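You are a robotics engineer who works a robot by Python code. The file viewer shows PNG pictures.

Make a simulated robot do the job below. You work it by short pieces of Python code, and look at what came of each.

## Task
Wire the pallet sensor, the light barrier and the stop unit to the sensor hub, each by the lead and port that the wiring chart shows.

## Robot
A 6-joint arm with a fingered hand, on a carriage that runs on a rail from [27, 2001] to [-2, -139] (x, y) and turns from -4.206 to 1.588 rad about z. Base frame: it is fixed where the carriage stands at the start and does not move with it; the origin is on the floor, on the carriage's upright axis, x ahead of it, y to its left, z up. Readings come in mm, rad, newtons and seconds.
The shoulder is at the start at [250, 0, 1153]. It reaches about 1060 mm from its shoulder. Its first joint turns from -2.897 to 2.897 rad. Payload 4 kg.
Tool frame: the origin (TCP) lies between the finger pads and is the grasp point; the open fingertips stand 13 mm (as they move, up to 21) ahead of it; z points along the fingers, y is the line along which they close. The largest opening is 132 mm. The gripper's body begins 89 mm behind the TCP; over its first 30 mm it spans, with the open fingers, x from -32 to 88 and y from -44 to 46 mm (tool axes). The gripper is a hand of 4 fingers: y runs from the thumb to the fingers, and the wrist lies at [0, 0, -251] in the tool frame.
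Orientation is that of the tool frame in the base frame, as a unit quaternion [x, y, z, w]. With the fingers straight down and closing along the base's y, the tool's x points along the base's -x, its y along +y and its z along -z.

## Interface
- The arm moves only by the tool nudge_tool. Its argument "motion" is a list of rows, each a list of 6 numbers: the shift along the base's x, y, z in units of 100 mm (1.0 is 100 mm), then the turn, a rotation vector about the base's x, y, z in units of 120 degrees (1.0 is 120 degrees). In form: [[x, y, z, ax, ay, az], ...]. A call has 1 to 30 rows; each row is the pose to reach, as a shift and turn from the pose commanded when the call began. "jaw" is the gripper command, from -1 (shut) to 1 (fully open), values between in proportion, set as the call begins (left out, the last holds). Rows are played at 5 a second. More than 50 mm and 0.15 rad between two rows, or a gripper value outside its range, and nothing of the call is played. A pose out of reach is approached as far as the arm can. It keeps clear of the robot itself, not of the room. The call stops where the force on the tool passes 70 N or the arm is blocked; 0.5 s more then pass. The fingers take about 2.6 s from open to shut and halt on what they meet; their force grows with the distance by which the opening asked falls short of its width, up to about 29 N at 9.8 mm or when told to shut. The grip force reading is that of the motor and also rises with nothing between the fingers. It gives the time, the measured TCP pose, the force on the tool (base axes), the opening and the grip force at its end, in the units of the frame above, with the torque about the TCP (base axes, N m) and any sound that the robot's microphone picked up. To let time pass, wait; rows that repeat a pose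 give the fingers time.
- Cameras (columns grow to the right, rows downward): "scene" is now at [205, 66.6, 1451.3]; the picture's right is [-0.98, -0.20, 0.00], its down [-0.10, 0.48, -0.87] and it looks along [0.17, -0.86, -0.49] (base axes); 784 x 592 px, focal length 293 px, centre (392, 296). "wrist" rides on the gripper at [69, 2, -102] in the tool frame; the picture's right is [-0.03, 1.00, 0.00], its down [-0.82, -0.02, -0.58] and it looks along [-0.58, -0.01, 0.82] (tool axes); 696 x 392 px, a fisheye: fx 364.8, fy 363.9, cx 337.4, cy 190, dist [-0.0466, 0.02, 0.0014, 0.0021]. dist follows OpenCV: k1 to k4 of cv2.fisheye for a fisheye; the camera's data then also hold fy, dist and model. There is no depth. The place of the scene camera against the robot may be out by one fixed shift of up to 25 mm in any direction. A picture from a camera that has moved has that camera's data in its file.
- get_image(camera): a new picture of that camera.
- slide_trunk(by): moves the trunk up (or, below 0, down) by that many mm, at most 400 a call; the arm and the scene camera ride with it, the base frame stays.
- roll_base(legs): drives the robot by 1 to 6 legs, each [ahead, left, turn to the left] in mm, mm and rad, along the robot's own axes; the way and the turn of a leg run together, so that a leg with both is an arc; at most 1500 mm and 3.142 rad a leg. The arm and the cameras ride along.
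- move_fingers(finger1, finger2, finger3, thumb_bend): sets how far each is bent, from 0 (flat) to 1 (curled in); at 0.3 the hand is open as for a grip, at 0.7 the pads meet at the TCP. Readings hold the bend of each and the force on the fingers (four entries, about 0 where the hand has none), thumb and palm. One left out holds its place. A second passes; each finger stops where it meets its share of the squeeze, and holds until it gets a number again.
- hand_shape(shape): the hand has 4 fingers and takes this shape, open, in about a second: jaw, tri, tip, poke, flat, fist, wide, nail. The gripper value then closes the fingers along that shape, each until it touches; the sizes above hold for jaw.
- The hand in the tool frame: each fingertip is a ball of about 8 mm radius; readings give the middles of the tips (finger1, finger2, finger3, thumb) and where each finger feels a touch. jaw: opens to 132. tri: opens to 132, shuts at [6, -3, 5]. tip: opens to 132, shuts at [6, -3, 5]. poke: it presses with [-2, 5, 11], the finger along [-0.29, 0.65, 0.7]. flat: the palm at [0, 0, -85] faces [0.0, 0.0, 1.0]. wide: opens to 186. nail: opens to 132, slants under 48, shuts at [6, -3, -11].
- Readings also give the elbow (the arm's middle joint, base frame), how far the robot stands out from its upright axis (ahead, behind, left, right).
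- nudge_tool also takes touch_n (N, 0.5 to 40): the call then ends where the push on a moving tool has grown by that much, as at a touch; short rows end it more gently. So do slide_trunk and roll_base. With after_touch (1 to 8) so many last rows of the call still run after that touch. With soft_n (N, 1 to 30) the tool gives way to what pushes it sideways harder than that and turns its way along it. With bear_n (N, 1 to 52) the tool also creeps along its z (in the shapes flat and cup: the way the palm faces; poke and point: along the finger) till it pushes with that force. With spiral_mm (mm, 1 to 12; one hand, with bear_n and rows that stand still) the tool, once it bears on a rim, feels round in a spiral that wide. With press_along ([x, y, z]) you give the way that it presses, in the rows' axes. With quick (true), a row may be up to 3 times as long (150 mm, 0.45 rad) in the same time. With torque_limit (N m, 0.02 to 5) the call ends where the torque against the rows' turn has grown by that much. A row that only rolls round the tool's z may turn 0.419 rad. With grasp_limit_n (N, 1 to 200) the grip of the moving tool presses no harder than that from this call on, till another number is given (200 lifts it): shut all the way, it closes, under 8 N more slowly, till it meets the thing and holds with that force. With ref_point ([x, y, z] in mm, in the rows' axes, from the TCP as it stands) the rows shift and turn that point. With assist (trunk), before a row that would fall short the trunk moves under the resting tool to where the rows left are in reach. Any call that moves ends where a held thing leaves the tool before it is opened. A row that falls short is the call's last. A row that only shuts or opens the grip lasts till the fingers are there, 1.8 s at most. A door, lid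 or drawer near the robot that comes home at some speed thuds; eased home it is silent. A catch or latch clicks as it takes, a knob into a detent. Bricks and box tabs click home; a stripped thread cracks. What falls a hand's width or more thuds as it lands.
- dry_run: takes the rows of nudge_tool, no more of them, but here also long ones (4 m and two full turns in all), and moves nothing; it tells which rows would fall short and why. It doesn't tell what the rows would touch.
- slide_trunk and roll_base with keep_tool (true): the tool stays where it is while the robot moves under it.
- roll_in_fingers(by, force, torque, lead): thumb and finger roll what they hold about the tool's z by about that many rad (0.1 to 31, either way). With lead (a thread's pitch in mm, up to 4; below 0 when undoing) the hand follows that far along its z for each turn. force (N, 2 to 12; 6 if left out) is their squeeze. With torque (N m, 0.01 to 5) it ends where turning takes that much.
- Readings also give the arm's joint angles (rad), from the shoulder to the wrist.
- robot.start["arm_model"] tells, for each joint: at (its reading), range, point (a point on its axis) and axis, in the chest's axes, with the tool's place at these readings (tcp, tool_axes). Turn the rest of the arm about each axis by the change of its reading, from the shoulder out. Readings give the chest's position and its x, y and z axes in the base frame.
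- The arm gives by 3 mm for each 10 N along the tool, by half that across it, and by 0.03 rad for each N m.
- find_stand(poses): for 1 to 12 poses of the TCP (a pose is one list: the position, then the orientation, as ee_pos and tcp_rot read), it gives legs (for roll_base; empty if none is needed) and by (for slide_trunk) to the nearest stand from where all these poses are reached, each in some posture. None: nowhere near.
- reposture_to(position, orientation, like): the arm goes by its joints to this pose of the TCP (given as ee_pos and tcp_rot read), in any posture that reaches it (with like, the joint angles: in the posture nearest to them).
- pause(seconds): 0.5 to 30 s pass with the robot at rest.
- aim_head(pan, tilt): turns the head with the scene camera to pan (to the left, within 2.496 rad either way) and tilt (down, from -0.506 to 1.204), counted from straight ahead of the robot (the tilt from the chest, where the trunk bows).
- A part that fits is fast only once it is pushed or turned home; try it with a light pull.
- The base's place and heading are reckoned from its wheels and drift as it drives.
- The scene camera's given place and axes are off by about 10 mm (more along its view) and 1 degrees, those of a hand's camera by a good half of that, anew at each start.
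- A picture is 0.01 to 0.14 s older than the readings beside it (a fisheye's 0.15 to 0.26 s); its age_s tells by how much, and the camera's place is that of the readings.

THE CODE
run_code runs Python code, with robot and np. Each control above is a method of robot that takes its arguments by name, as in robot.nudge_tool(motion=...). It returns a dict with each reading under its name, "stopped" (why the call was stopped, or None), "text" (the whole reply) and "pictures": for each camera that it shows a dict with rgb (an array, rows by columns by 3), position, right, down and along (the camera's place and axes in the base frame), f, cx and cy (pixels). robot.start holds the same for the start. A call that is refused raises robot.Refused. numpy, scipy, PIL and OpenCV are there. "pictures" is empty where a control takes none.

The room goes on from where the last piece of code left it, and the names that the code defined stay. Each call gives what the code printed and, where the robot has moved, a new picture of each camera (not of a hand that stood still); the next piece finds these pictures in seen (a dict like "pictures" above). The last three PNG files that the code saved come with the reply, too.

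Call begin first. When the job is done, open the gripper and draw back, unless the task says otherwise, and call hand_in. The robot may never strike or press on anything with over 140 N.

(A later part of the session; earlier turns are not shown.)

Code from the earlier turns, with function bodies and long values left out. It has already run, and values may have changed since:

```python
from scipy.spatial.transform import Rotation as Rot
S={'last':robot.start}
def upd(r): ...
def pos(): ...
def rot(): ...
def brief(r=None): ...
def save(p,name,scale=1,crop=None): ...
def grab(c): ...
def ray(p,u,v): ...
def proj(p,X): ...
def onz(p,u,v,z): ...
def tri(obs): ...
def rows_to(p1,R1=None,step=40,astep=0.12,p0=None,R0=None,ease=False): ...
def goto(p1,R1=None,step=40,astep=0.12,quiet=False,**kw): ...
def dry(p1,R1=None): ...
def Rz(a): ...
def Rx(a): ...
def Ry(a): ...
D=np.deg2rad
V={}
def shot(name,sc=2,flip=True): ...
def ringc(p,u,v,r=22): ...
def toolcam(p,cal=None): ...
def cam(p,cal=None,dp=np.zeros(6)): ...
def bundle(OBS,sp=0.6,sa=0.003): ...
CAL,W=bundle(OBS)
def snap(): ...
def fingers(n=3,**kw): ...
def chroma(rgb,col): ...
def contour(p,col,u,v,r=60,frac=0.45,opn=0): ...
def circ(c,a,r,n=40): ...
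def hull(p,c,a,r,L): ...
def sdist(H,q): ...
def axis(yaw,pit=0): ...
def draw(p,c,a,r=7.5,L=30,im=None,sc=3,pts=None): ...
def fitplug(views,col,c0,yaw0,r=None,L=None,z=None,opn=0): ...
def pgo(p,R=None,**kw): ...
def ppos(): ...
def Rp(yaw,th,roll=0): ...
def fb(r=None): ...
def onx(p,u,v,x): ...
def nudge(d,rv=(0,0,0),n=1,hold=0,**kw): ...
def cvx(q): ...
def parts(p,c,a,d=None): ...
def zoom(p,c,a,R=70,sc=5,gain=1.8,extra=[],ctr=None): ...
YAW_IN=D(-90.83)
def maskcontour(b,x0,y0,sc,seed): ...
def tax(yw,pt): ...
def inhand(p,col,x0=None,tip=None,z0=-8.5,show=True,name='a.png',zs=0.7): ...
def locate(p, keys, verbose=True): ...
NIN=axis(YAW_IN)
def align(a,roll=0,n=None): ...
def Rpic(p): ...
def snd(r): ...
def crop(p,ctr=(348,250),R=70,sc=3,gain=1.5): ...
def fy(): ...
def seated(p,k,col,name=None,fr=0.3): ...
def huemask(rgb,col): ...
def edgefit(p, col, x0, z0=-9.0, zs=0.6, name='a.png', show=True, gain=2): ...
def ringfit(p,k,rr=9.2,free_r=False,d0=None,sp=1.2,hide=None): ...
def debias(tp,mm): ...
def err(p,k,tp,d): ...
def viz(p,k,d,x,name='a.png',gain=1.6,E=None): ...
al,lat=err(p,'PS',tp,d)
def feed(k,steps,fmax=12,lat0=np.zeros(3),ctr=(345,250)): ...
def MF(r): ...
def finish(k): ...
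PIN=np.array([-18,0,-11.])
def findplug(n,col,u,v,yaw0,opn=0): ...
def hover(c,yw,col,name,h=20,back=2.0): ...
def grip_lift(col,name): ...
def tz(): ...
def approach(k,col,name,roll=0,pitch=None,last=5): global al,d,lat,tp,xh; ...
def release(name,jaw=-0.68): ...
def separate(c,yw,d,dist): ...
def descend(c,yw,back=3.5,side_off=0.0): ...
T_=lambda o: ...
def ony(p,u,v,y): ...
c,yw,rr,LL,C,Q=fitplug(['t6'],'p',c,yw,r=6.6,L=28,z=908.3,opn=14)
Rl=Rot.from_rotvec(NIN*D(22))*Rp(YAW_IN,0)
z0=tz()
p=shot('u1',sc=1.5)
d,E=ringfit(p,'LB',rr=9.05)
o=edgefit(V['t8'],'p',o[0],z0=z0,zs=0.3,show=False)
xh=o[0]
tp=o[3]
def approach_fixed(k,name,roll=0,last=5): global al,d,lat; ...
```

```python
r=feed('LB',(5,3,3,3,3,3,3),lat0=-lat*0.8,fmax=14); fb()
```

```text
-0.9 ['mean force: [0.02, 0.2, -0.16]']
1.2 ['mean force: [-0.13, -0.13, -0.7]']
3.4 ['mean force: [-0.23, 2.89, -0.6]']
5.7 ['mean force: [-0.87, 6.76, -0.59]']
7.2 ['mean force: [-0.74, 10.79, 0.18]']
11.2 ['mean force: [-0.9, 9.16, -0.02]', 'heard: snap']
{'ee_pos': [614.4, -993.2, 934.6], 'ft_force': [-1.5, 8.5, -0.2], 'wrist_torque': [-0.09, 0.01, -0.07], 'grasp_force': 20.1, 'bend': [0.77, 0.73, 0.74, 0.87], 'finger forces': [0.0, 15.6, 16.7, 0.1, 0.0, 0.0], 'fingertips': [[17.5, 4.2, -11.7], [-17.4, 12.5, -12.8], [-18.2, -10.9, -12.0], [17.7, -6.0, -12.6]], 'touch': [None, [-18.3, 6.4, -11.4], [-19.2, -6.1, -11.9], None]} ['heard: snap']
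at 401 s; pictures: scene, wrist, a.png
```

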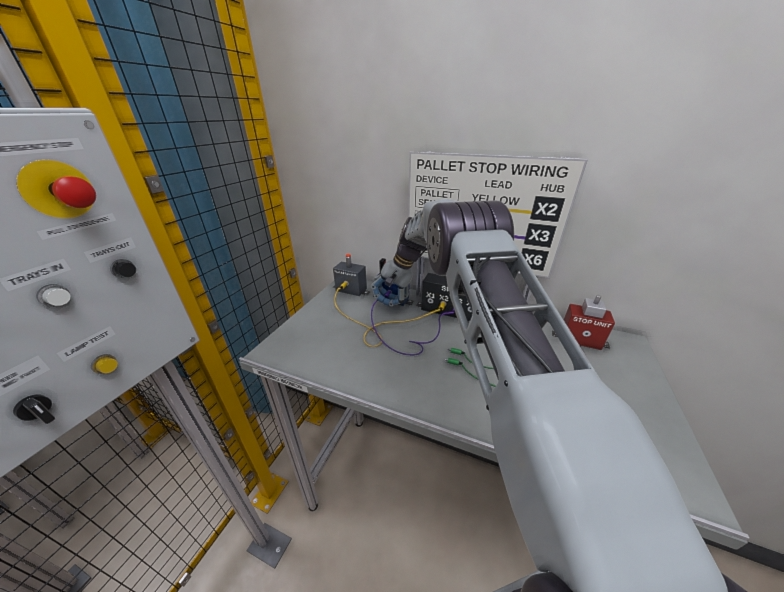

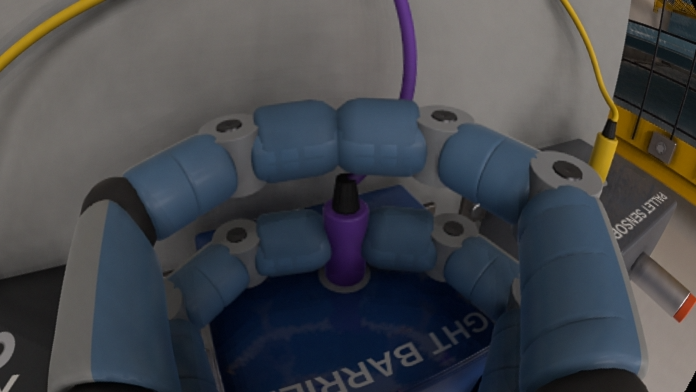

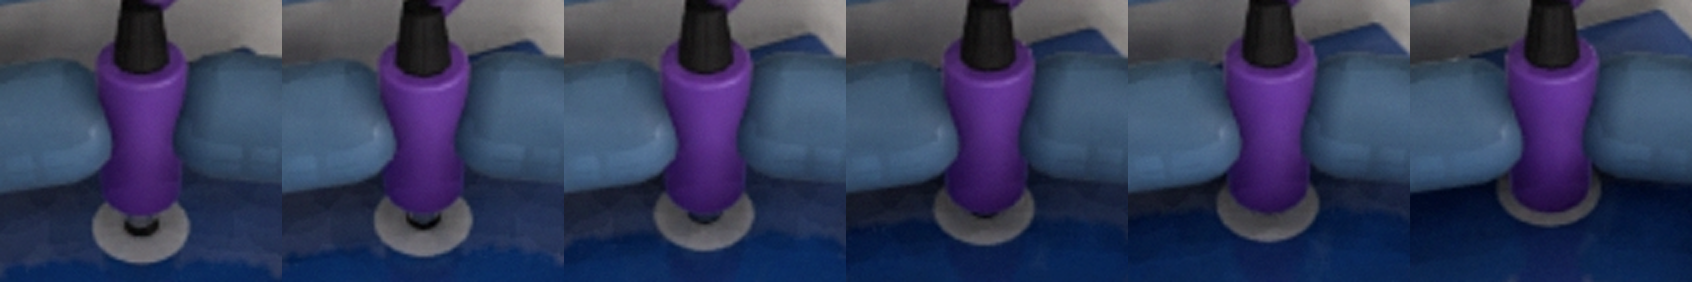

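```python
finish('LB'); release('u3')
pgo([480,-880,1050],Rp(D(-50),0),step=35,quiet=True)
pgo([335,-860,975],Rp(D(0),0),step=35); shot('w0'); print(S['last']['joint angles'])
```

```text
home [-0.92  9.95  0.45] 11.7 []
pull [ 0.27 -0.94 -0.98] 10.2 []
rest [ 0.02 -0.91  0.13] 10.3 []
21.1 ['mean force: [-0.29, 0.04, 0.13]']
[-0.7, 0.5, 0.5] []
[0.6, 0.1, -0.2] []
{'stopped': None, 'clock': 413.2, 'ee_pos': [316.9, -862.3, 963.2], 'tcp_rot': [0.0, 1.0, 0.0, 0.0], 'ft_force': [-0.6, -0.2, 1.3], 'wrist_torque': [-0.03, -0.02, 0.0], 'finger_gap': 21.1, 'grasp_force': 0.0}
[0.372, 0.614, 0.0, 1.826, 0.0, 0.7, -2.841]
at 414 s; pictures: scene, wrist, u3.png, w0.png
```

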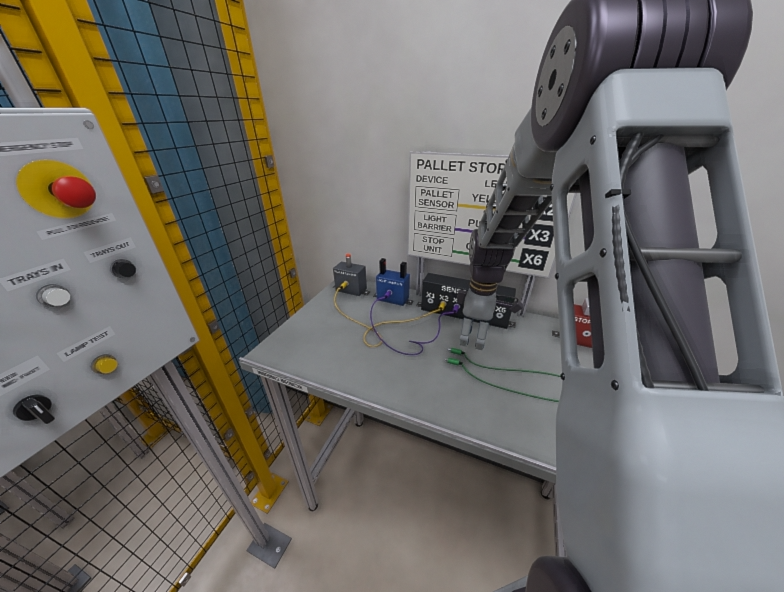

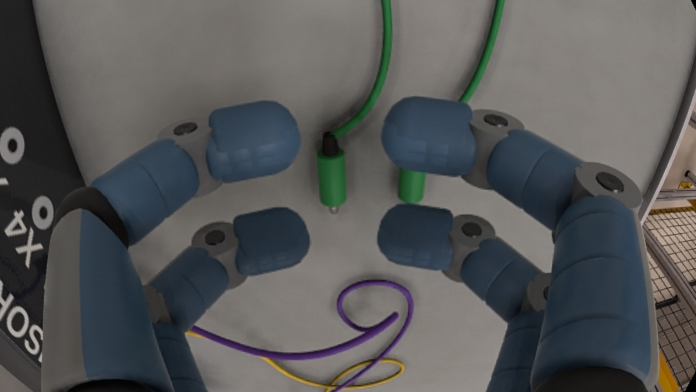

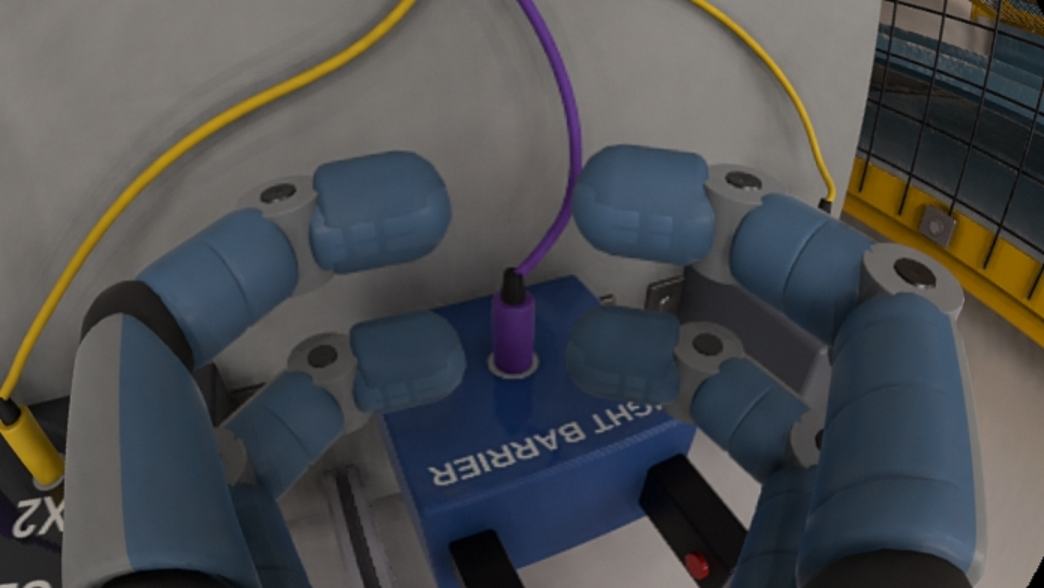

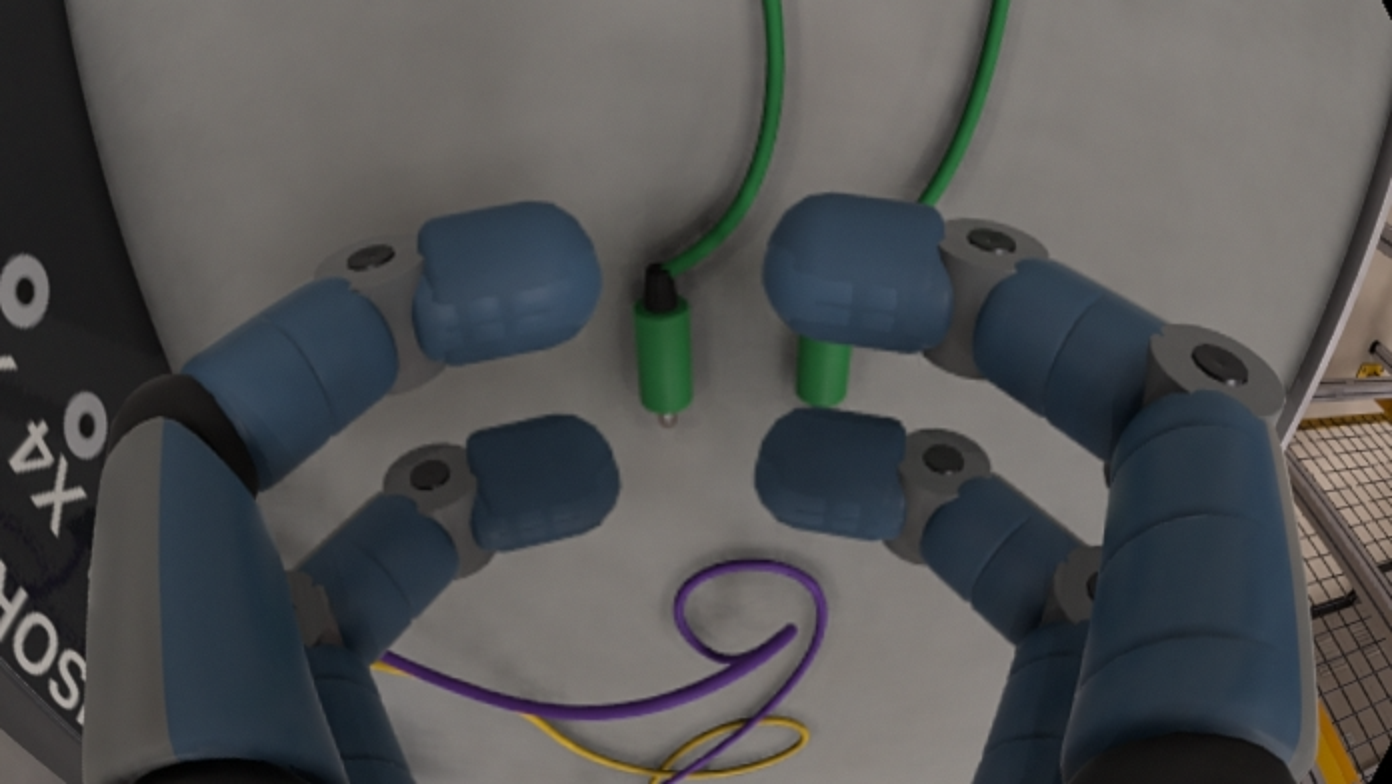

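```python
c,yw=findplug('w0','g',332,178,D(0),opn=10)
c,yw,d=hover(c,yw,'g','w1',back=4)
separate(c,yw,d,23)
p=shot('w2'); print(S['last']['joint angles'])
```

```text
g [ 356.3 -866.6  908.3] yaw 0.9 r 6.6 L 28 med 0.31
g [ 355.4 -866.   908.3] yaw 1.1 r 6.6 L 28 med 0.35
offset [ -1.381   0.061 -19.356]
{'ee_pos': [331.4, -867.0, 908.1], 'ft_force': [-0.6, 0.1, -0.1], 'wrist_torque': [0.0, 0.0, 0.01], 'grasp_force': 0.0, 'bend': [0.69, 0.69, 0.69, 0.54], 'finger forces': [0.0, 0.1, 0.1, 0.0, 0.0, 0.0], 'fingertips': [[18.3, 17.9, -10.5], [-17.4, 18.2, -11.7], [-18.8, -19.1, -11.5], [18.3, -18.5, -11.0]], 'touch': None} []
[ 349.781 -866.679  918.446]
{'ee_pos': [333.1, -888.5, 905.5], 'ft_force': [0.2, 0.0, 0.0], 'wrist_torque': [0.0, -0.01, 0.01], 'grasp_force': 0.0, 'bend': [0.69, 0.69, 0.69, 0.54], 'finger forces': [0.0, 0.1, 0.0, 0.1, 0.0, 0.0], 'fingertips': [[18.3, 17.9, -10.5], [-17.4, 18.2, -11.7], [-18.8, -19.1, -11.5], [18.3, -18.5, -11.0]], 'touch': None} []
[0.344, 0.742, 0.0, 1.724, -0.052, 0.695, -2.791]
at 421 s; pictures: scene, wrist, w1.png, w2.png
```

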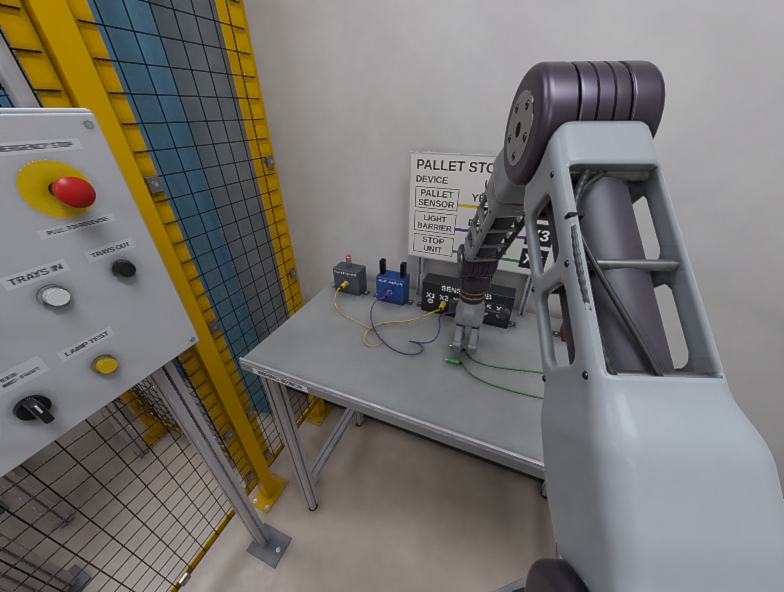

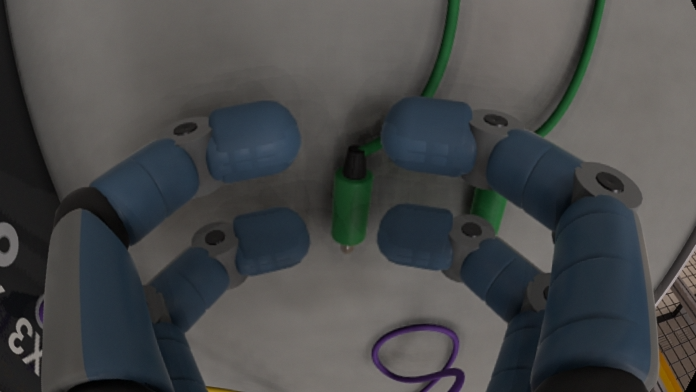

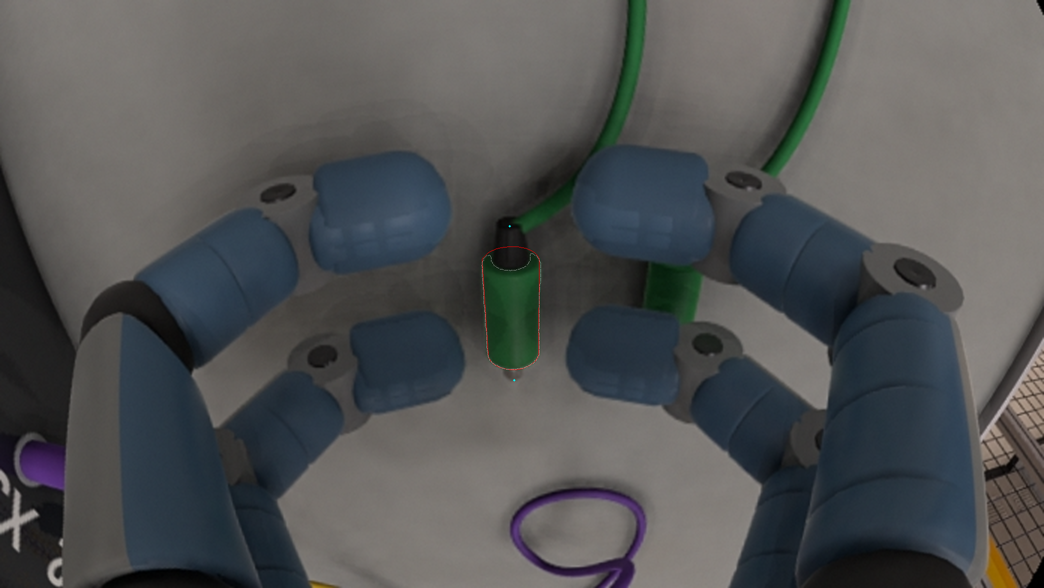

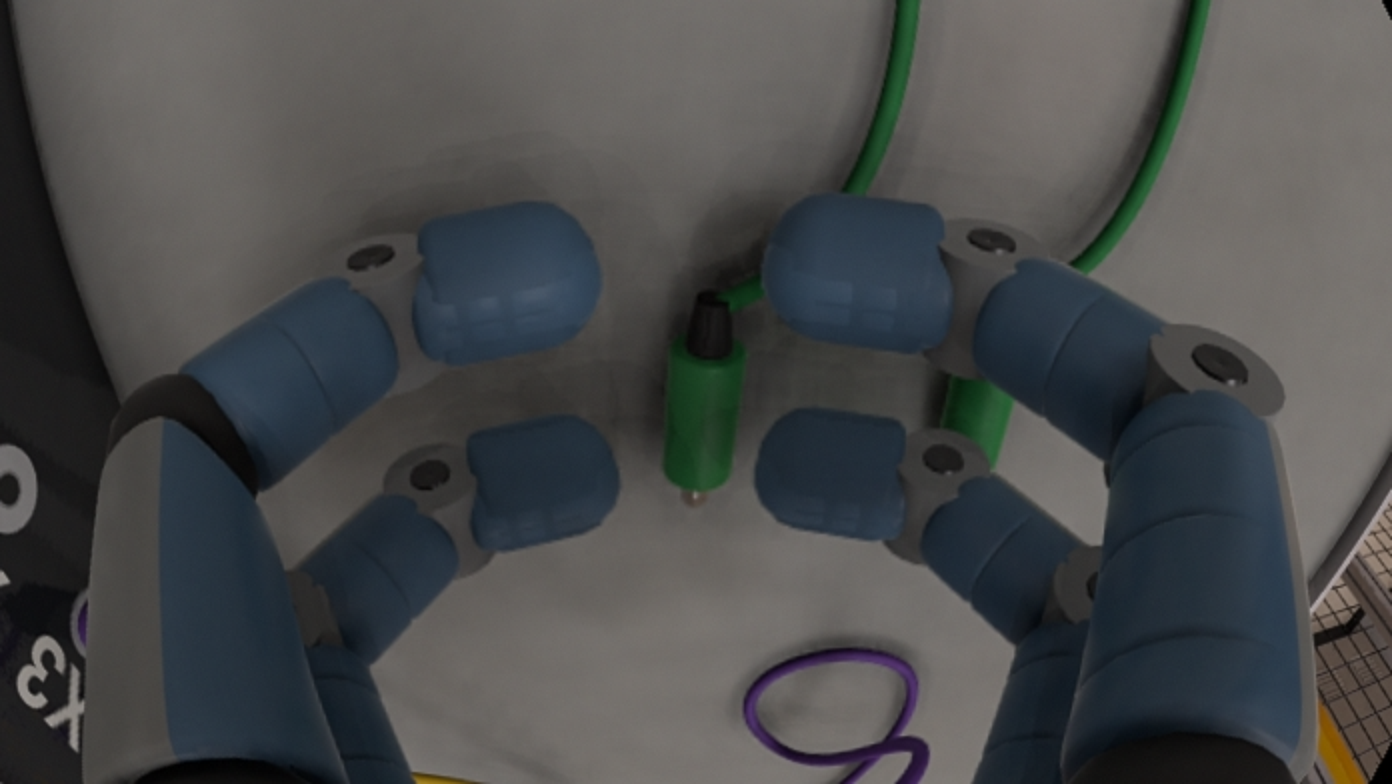

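```python
c,yw=findplug('w2','g',352,208,D(-4),opn=10)
def hyaw(): 
    v=rot().apply([-1,0,0]); return np.arctan2(v[1],v[0])
dy=yw+D(8)-hyaw(); print(np.rad2deg(dy))
r=nudge([0,0,0],rv=[0,0,dy],n=2,ref_point=[float(x) for x in rot().apply(PIN)])
r=descend(c,yw,back=3.5,side_off=2); p=shot('w3',sc=1.5)
if pos()[2]<901.5: o=grip_lift('g','w4')
```

```text
g [ 354.5 -882.7  908.3] yaw -4.7 r 6.6 L 28 med 0.67
2.103508907850636
offset [  0.922   1.833 -21.548]
{'ee_pos': [333.6, -886.0, 896.8], 'ft_force': [-0.4, 0.0, 0.5], 'wrist_torque': [-0.01, -0.01, 0.0], 'grasp_force': 0.0, 'bend': [0.69, 0.69, 0.69, 0.54], 'finger forces': [0.1, 0.0, 0.7, 0.0, 0.0, 0.0], 'fingertips': [[18.3, 17.9, -10.5], [-17.4, 18.2, -11.7], [-18.8, -19.1, -11.5], [18.3, -18.5, -11.0]], 'touch': [None, None, [-24.2, -13.8, -4.0], None]} ["stopped in row 10: the force on the tool changed by as much as was asked; the commanded pose now lies on the row's line, as far along as the tool got"]
[ 351.955 -884.987  907.147]
{'ee_pos': [333.0, -884.7, 896.6], 'ft_force': [0.2, 0.6, 2.3], 'wrist_torque': [0.02, 0.05, 0.0], 'grasp_force': 6.1, 'bend': [0.76, 0.73, 0.72, 0.83], 'finger forces': [0.1, 4.8, 5.4, 0.0, 0.0, 0.0], 'fingertips': [[17.0, 4.7, -10.2], [-18.0, 12.0, -10.9], [-18.4, -13.2, -11.2], [18.1, -6.3, -10.4]], 'touch': [None, [-17.6, 7.2, -11.0], [-18.6, -8.3, -11.1], None]} []
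{'ee_pos': [334.0, -885.5, 912.6], 'ft_force': [0.0, -0.8, -0.7], 'wrist_torque': [0.0, 0.01, -0.04], 'grasp_force': 6.0, 'bend': [0.75, 0.73, 0.72, 0.83], 'finger forces': [0.1, 5.0, 5.0, 0.1, 0.1, 0.1], 'fingertips': [[17.0, 4.7, -10.2], [-18.0, 12.0, -10.9], [-18.4, -13.2, -11.2], [18.1, -6.3, -10.4]], 'touch': [None, [-18.2, 6.8, -10.5], [-18.4, -7.5, -10.8], None]} []
{'ee_pos': [334.0, -885.6, 912.5], 'ft_force': [-0.9, 0.4, 0.8], 'wrist_torque': [0.01, 0.0, 0.01], 'grasp_force': 20.1, 'bend': [0.76, 0.73, 0.73, 0.83], 'finger forces': [0.0, 16.8, 16.8, 0.0, 0.1, 0.0], 'fingertips': [[18.2, 3.9, -10.1], [-17.8, 11.0, -12.1], [-18.3, -12.0, -12.3], [17.4, -5.3, -10.3]], 'touch': [None, [-16.9, 7.5, -12.2], [-18.5, -6.7, -12.3], None]} []
plug c [-24.8    0.01  -9.31] yaw -1.6 pitch -5.3 tip [-48.39  -0.64 -11.49] n 130 73 rms 0.44
at 433 s; pictures: scene, wrist, w3.png, w4.png, a.png
```

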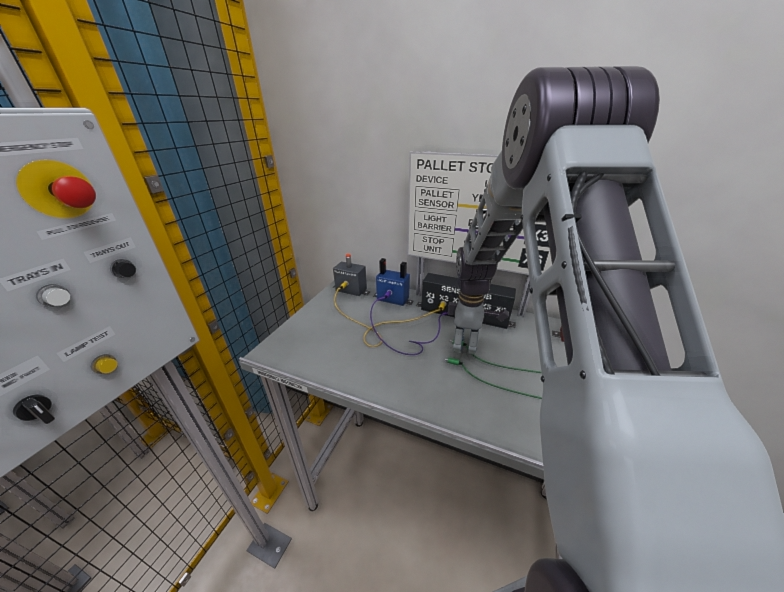

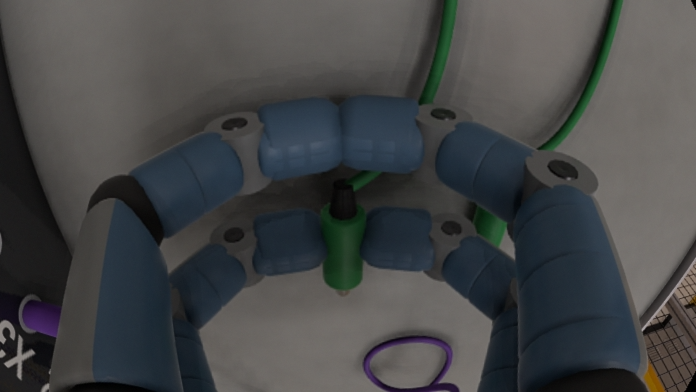

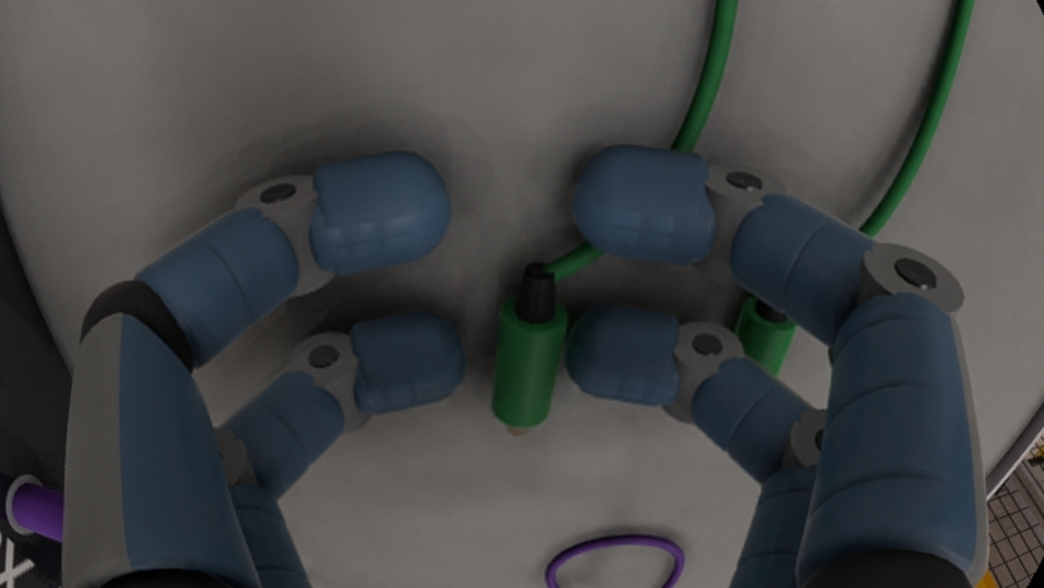

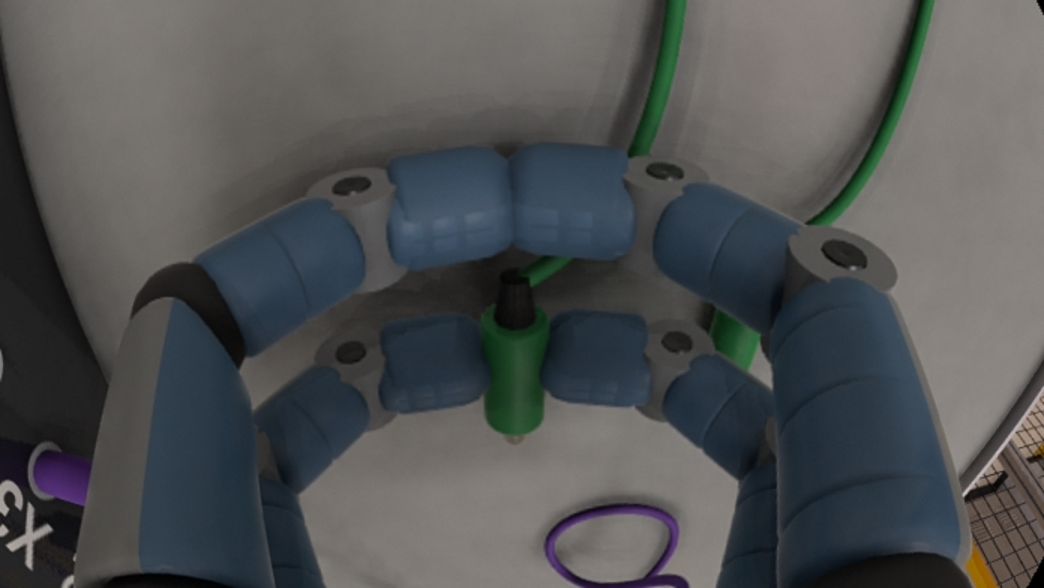

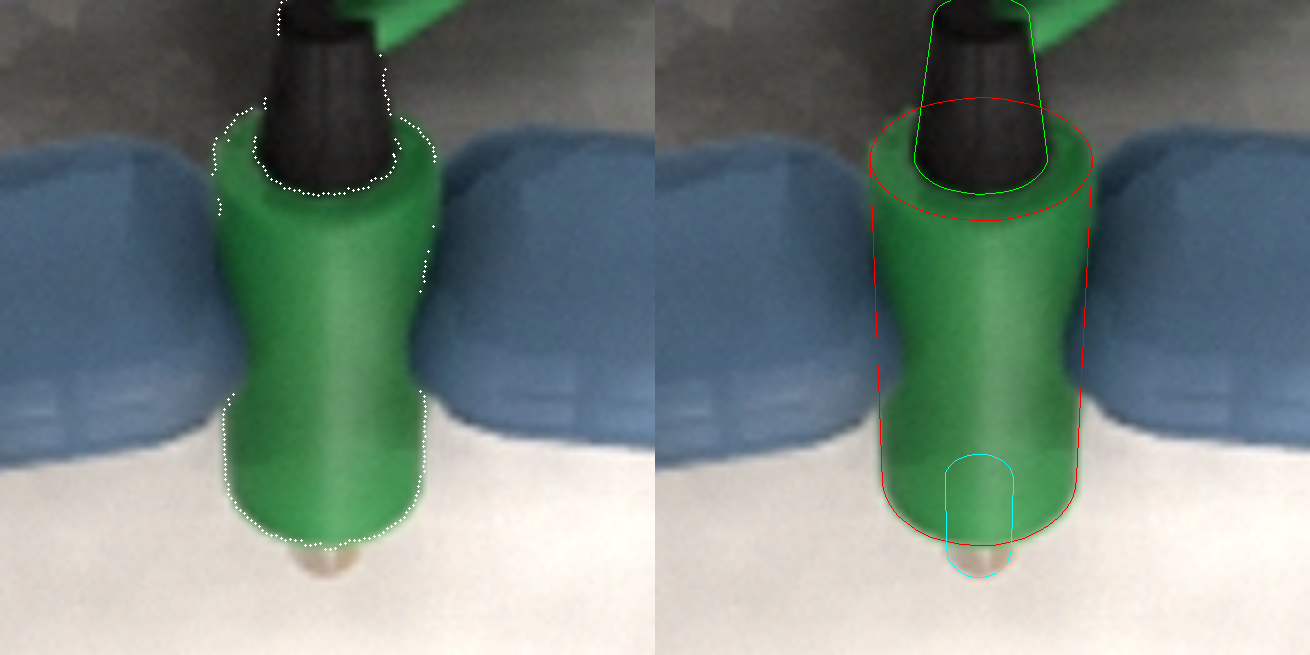

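```python
pgo([345,-890,980],Rp(D(0),0),step=15,quiet=True)
pgo([200,-930,985],Rp(D(-55),0),step=20,astep=0.08,quiet=True)
pgo([38,-952,957],Rp(YAW_IN,0),step=20,astep=0.08); fb()
z0=tz(); print('touch z',z0)
p=shot('x1',sc=1.5)
o=edgefit(p,'g',o[0],z0=z0,zs=0.3); xh=o[0]; tp=o[3]
d,E=ringfit(p,'SU',rr=9.05); print(err(p,'SU',tp,d))
```

```text
{'stopped': None, 'clock': 439.5, 'ee_pos': [37.8, -934.9, 946.5], 'tcp_rot': [0.712, 0.702, 0.0, 0.0], 'ft_force': [0.0, 0.2, 0.1], 'wrist_torque': [-0.05, 0.02, 0.01], 'finger_gap': 0.1, 'grasp_force': 20.3}
{'ee_pos': [37.8, -934.9, 946.5], 'ft_force': [0.0, 0.2, 0.1], 'wrist_torque': [-0.05, 0.02, 0.01], 'grasp_force': 20.3, 'bend': [0.76, 0.73, 0.73, 0.83], 'finger forces': [0.0, 16.8, 16.8, 0.0, 0.0, 0.1], 'fingertips': [[18.2, 3.9, -10.1], [-17.8, 11.0, -12.1], [-18.3, -12.0, -12.3], [17.4, -5.3, -10.3]], 'touch': [None, [-17.7, 7.0, -12.2], [-19.3, -7.0, -11.6], None]} []
touch z -11.766666666666666
plug c [-21.96   0.02 -11.93] yaw -1.4 pitch -2.5 tip [-45.63  -0.57 -12.97] n 99 102 rms 0.52
SU ring shift [-1.28 -0.67  0.63] r 9.04 n 90
(np.float64(-39.632962628585595), array([ 1.03 , -0.015, 12.801]))
at 442 s; pictures: scene, wrist, x1.png, a.png
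```

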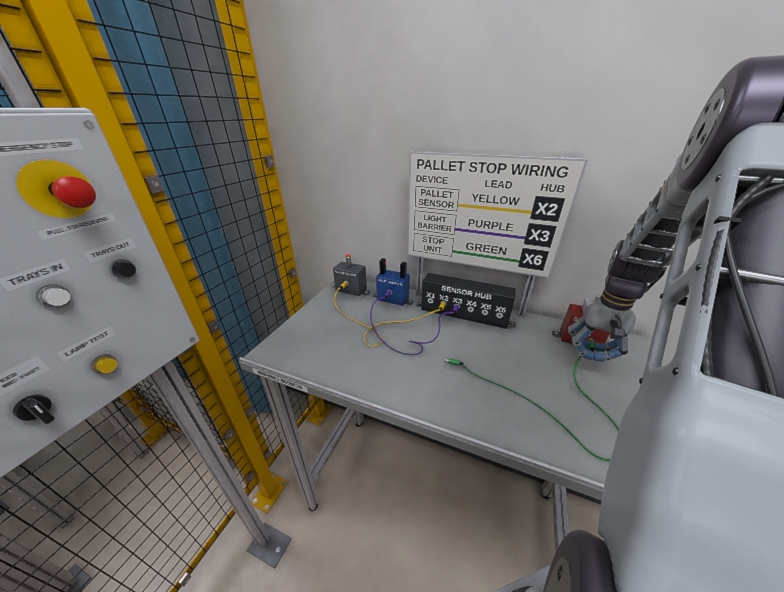

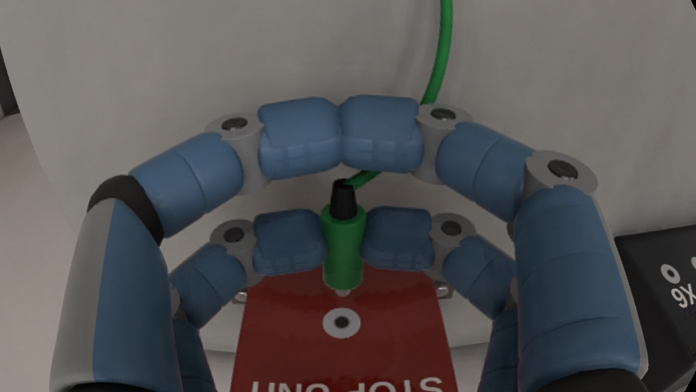

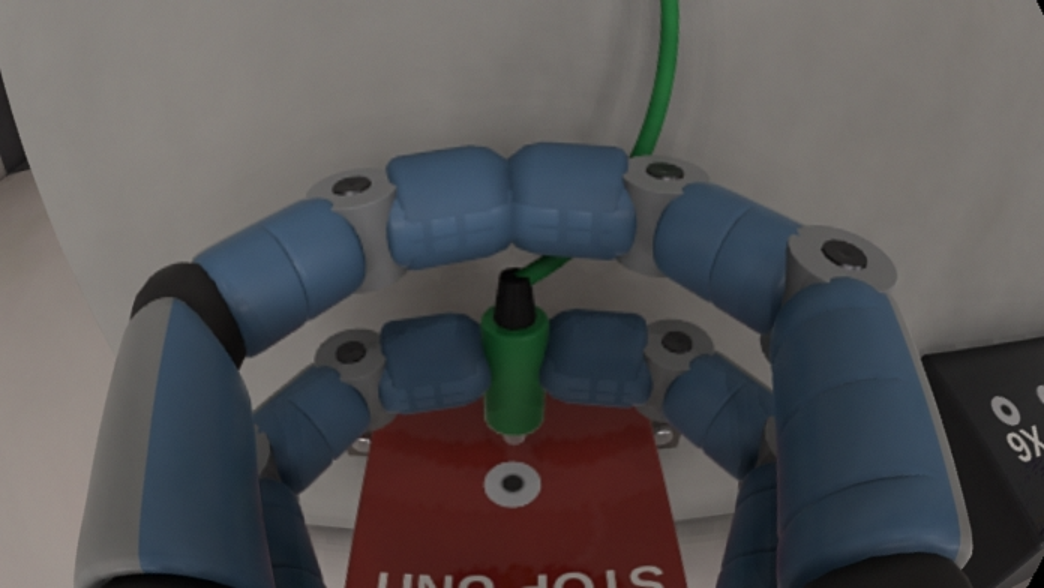

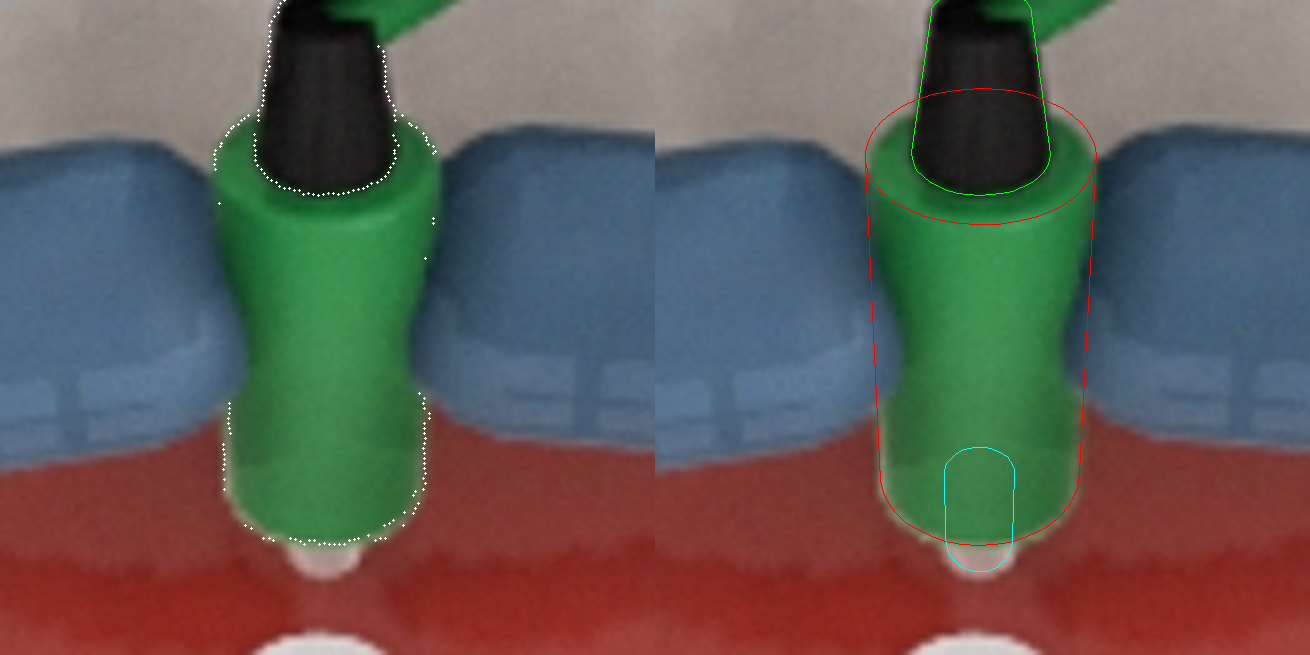

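```python
tp=tp+[-0.2,0,-0.2]
goto(W['SU']+d-NIN*36+[0,0,5]-align(tax(xh[3],D(-2)),roll=-25).apply(tp),align(tax(xh[3],D(-2)),roll=-25),step=10,astep=0.08)
approach_fixed('SU','x2',roll=-25)
```

```text
{'stopped': None, 'clock': 443.4, 'ee_pos': [31.3, -939.3, 942.2], 'tcp_rot': [0.691, 0.69, -0.135, -0.17], 'ft_force': [-0.7, -0.3, -0.8], 'wrist_torque': [0.0, 0.01, 0.03], 'finger_gap': 0.1, 'grasp_force': 20.2}
SU ring shift [ 0.57 -0.36 -0.3 ] r 9.04 n 90
along -17.8 lat [-0.59   0.009 -0.202]
SU ring shift [ 0.61 -0.21 -0.08] r 9.05 n 75
along -6.4 lat [ 0.375 -0.005  0.106]
[0.5, 0.3, -0.3]
at 447 s; pictures: scene, wrist, x20.png, x21.png, a.png
```

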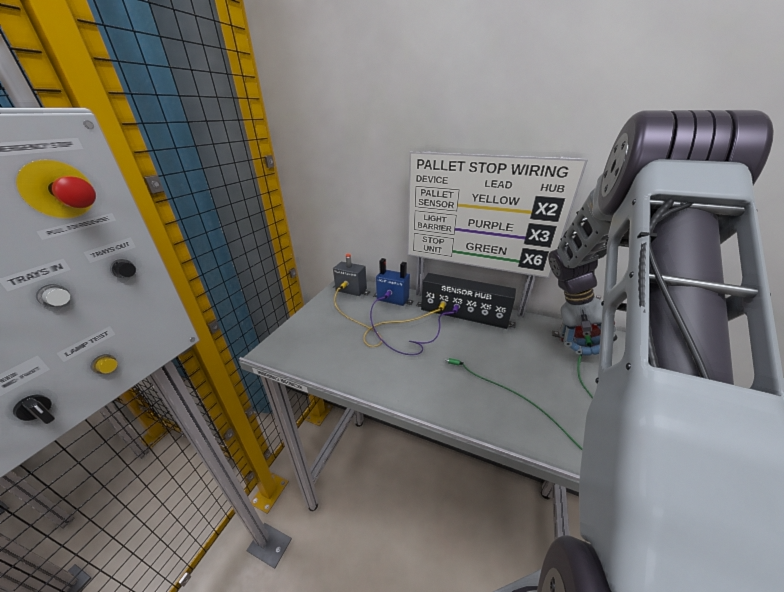

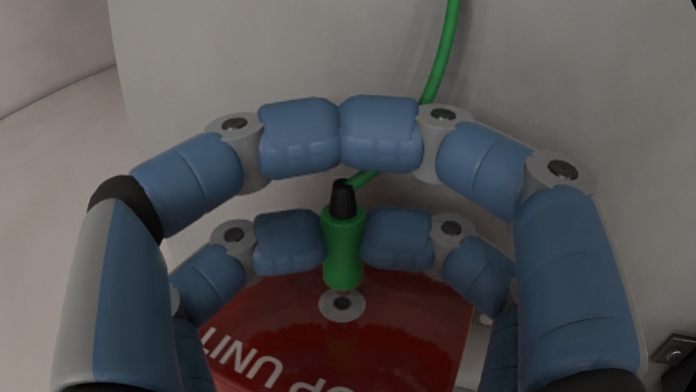

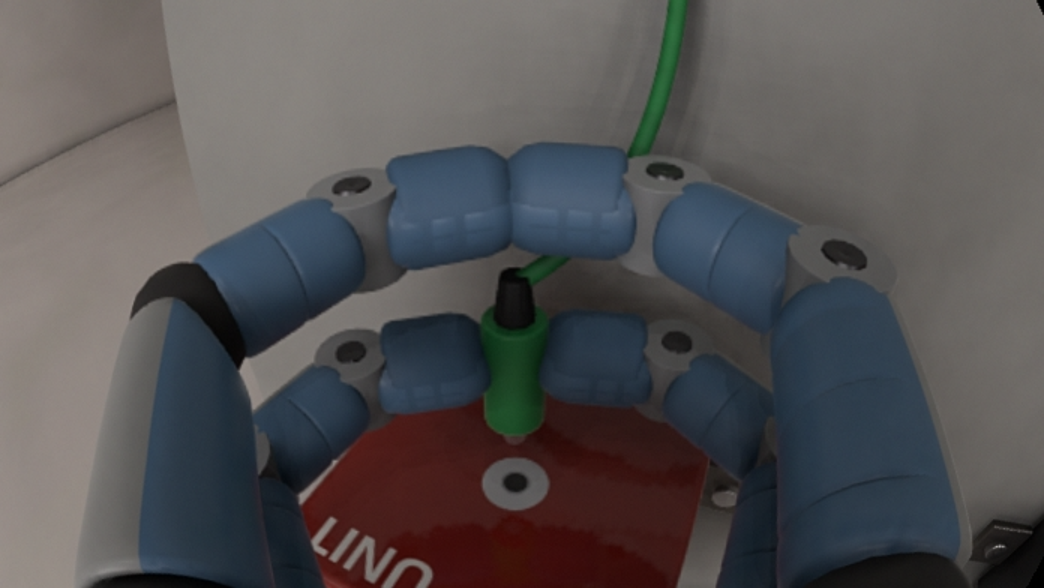

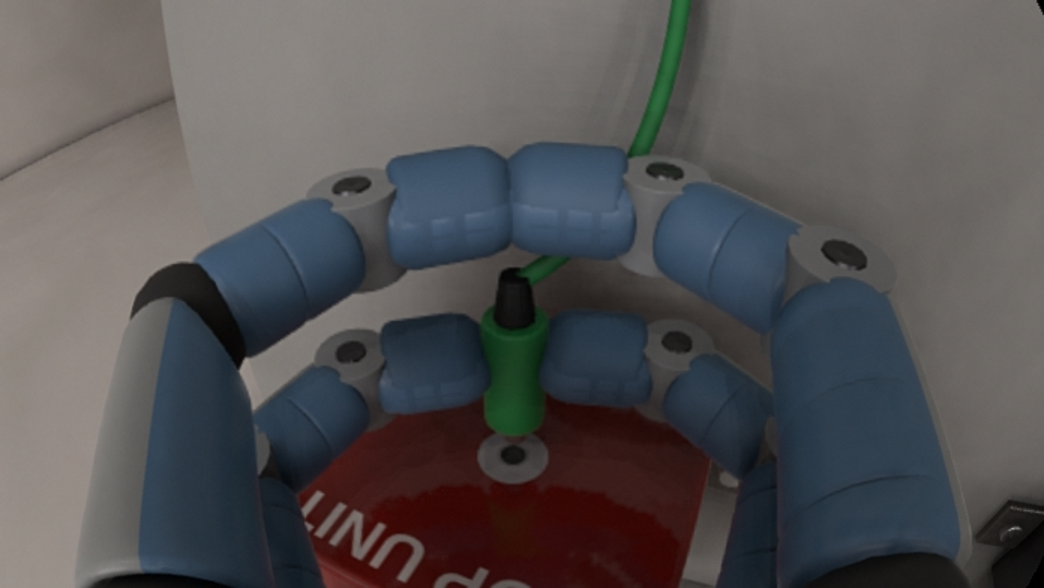

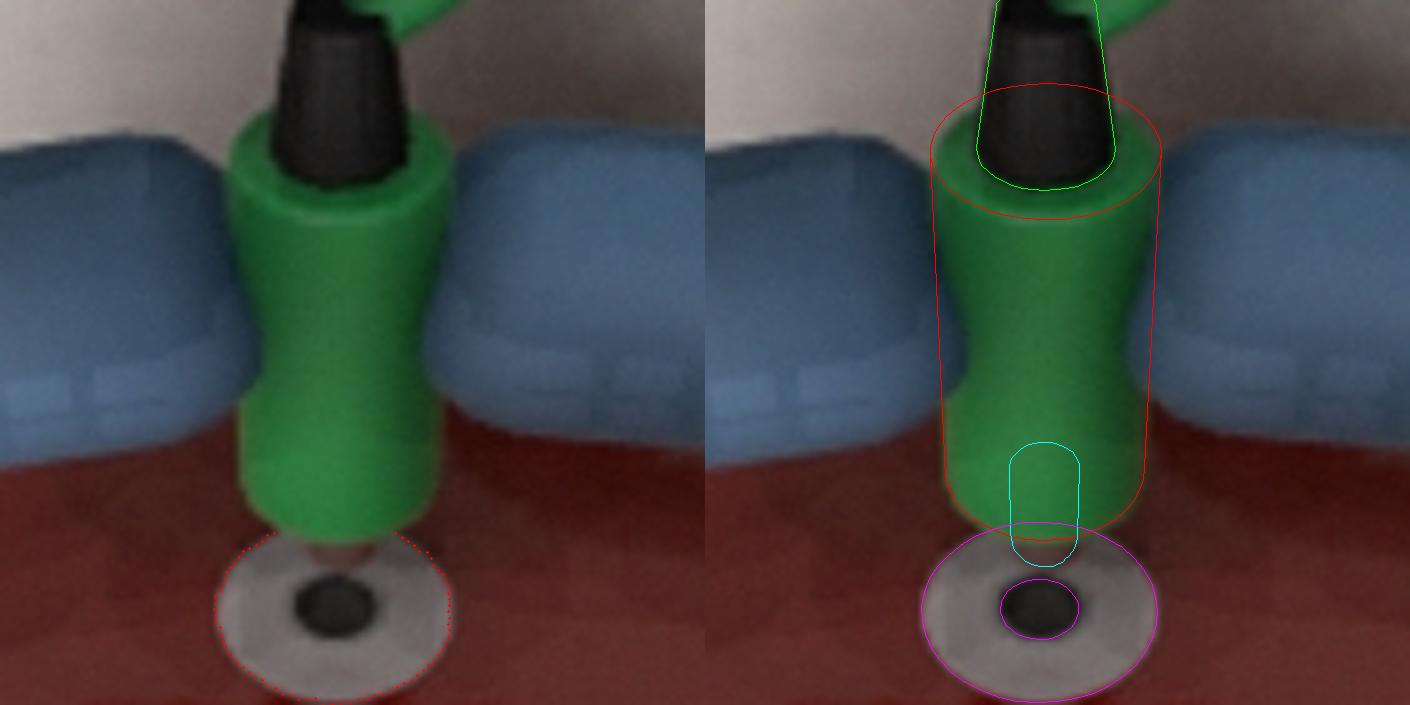

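```python
r=feed('SU',(6,3,3,3,3,3,3),lat0=-lat*0.8,fmax=14); fb()
```

```text
0.6 ['mean force: [0.34, -0.02, 0.34]']
4.3 ['mean force: [0.09, 2.54, -0.33]']
6.5 ['mean force: [0.1, 5.21, -0.53]']
7.2 ['mean force: [-0.08, 8.34, -0.04]']
10.0 ['mean force: [0.48, 9.53, -0.13]', 'heard: snap']
{'ee_pos': [32.0, -983.1, 935.0], 'ft_force': [-0.1, 8.6, -0.5], 'wrist_torque': [-0.08, 0.0, 0.03], 'grasp_force': 19.8, 'bend': [0.76, 0.73, 0.73, 0.83], 'finger forces': [0.0, 17.2, 16.9, 0.0, 0.0, 0.1], 'fingertips': [[18.2, 3.9, -10.1], [-17.8, 11.0, -12.1], [-18.3, -12.0, -12.3], [17.4, -5.3, -10.3]], 'touch': [None, [-17.6, 7.5, -13.2], [-18.2, -6.3, -11.7], None]} ['heard: snap']
at 454 s; pictures: scene, wrist, a.png
```

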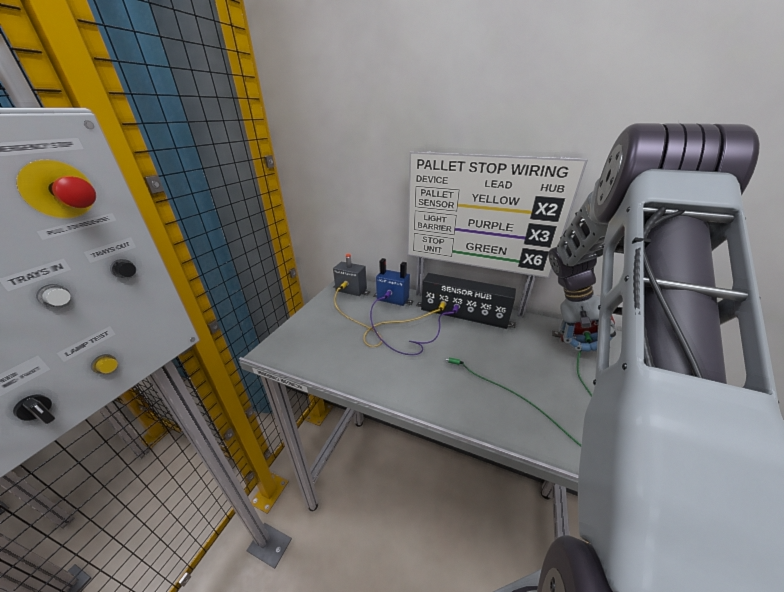

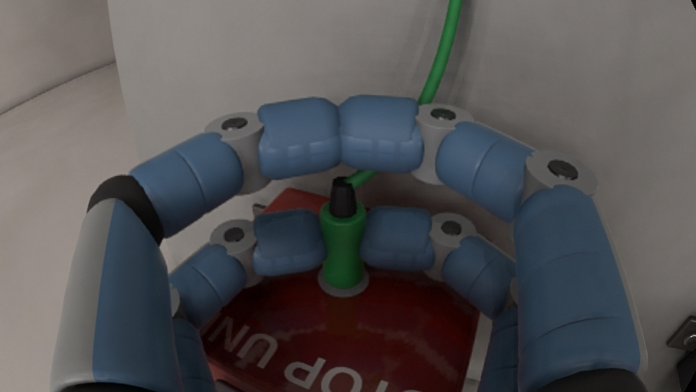

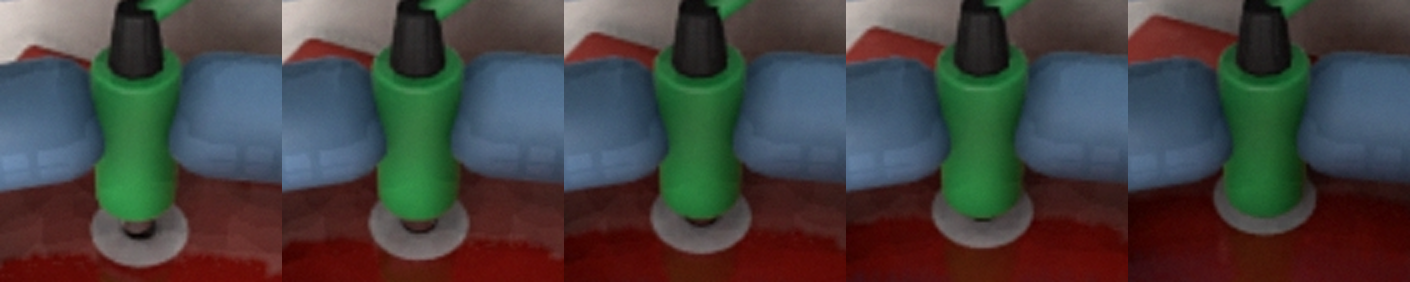

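```python
r=nudge(NIN*1.5,n=2,hold=2); print(snd(r))
finish('SU'); release('x3')
pgo([180,-880,1040],Rp(D(-50),0),step=35,quiet=True)
pgo([332,-828,975],Rp(D(0),0),step=35); shot('y0'); print(S['last']['joint angles'])
```

```text
['mean force: [0.53, 8.88, -0.11]']
home [ 0.2  10.76  0.55] 12.7 []
pull [ 0.62 -1.69 -0.3 ] 10.9 []
rest [ 0.86 -0.7  -0.65] 11.0 []
21.2 ['mean force: [0.28, 0.0, 0.37]']
[0.1, 0.3, 0.6] []
[-0.5, 0.8, 0.0] []
{'stopped': None, 'clock': 466.8, 'ee_pos': [313.4, -828.4, 965.4], 'tcp_rot': [-0.001, 1.0, 0.001, 0.0], 'ft_force': [0.8, -0.3, -0.3], 'wrist_torque': [-0.04, 0.02, 0.0], 'finger_gap': 21.3, 'grasp_force': 0.1}
[0.36, 0.555, 0.0, 1.934, 0.003, 0.653, -2.829]
at 467 s; pictures: scene, wrist, x3.png, y0.png
```

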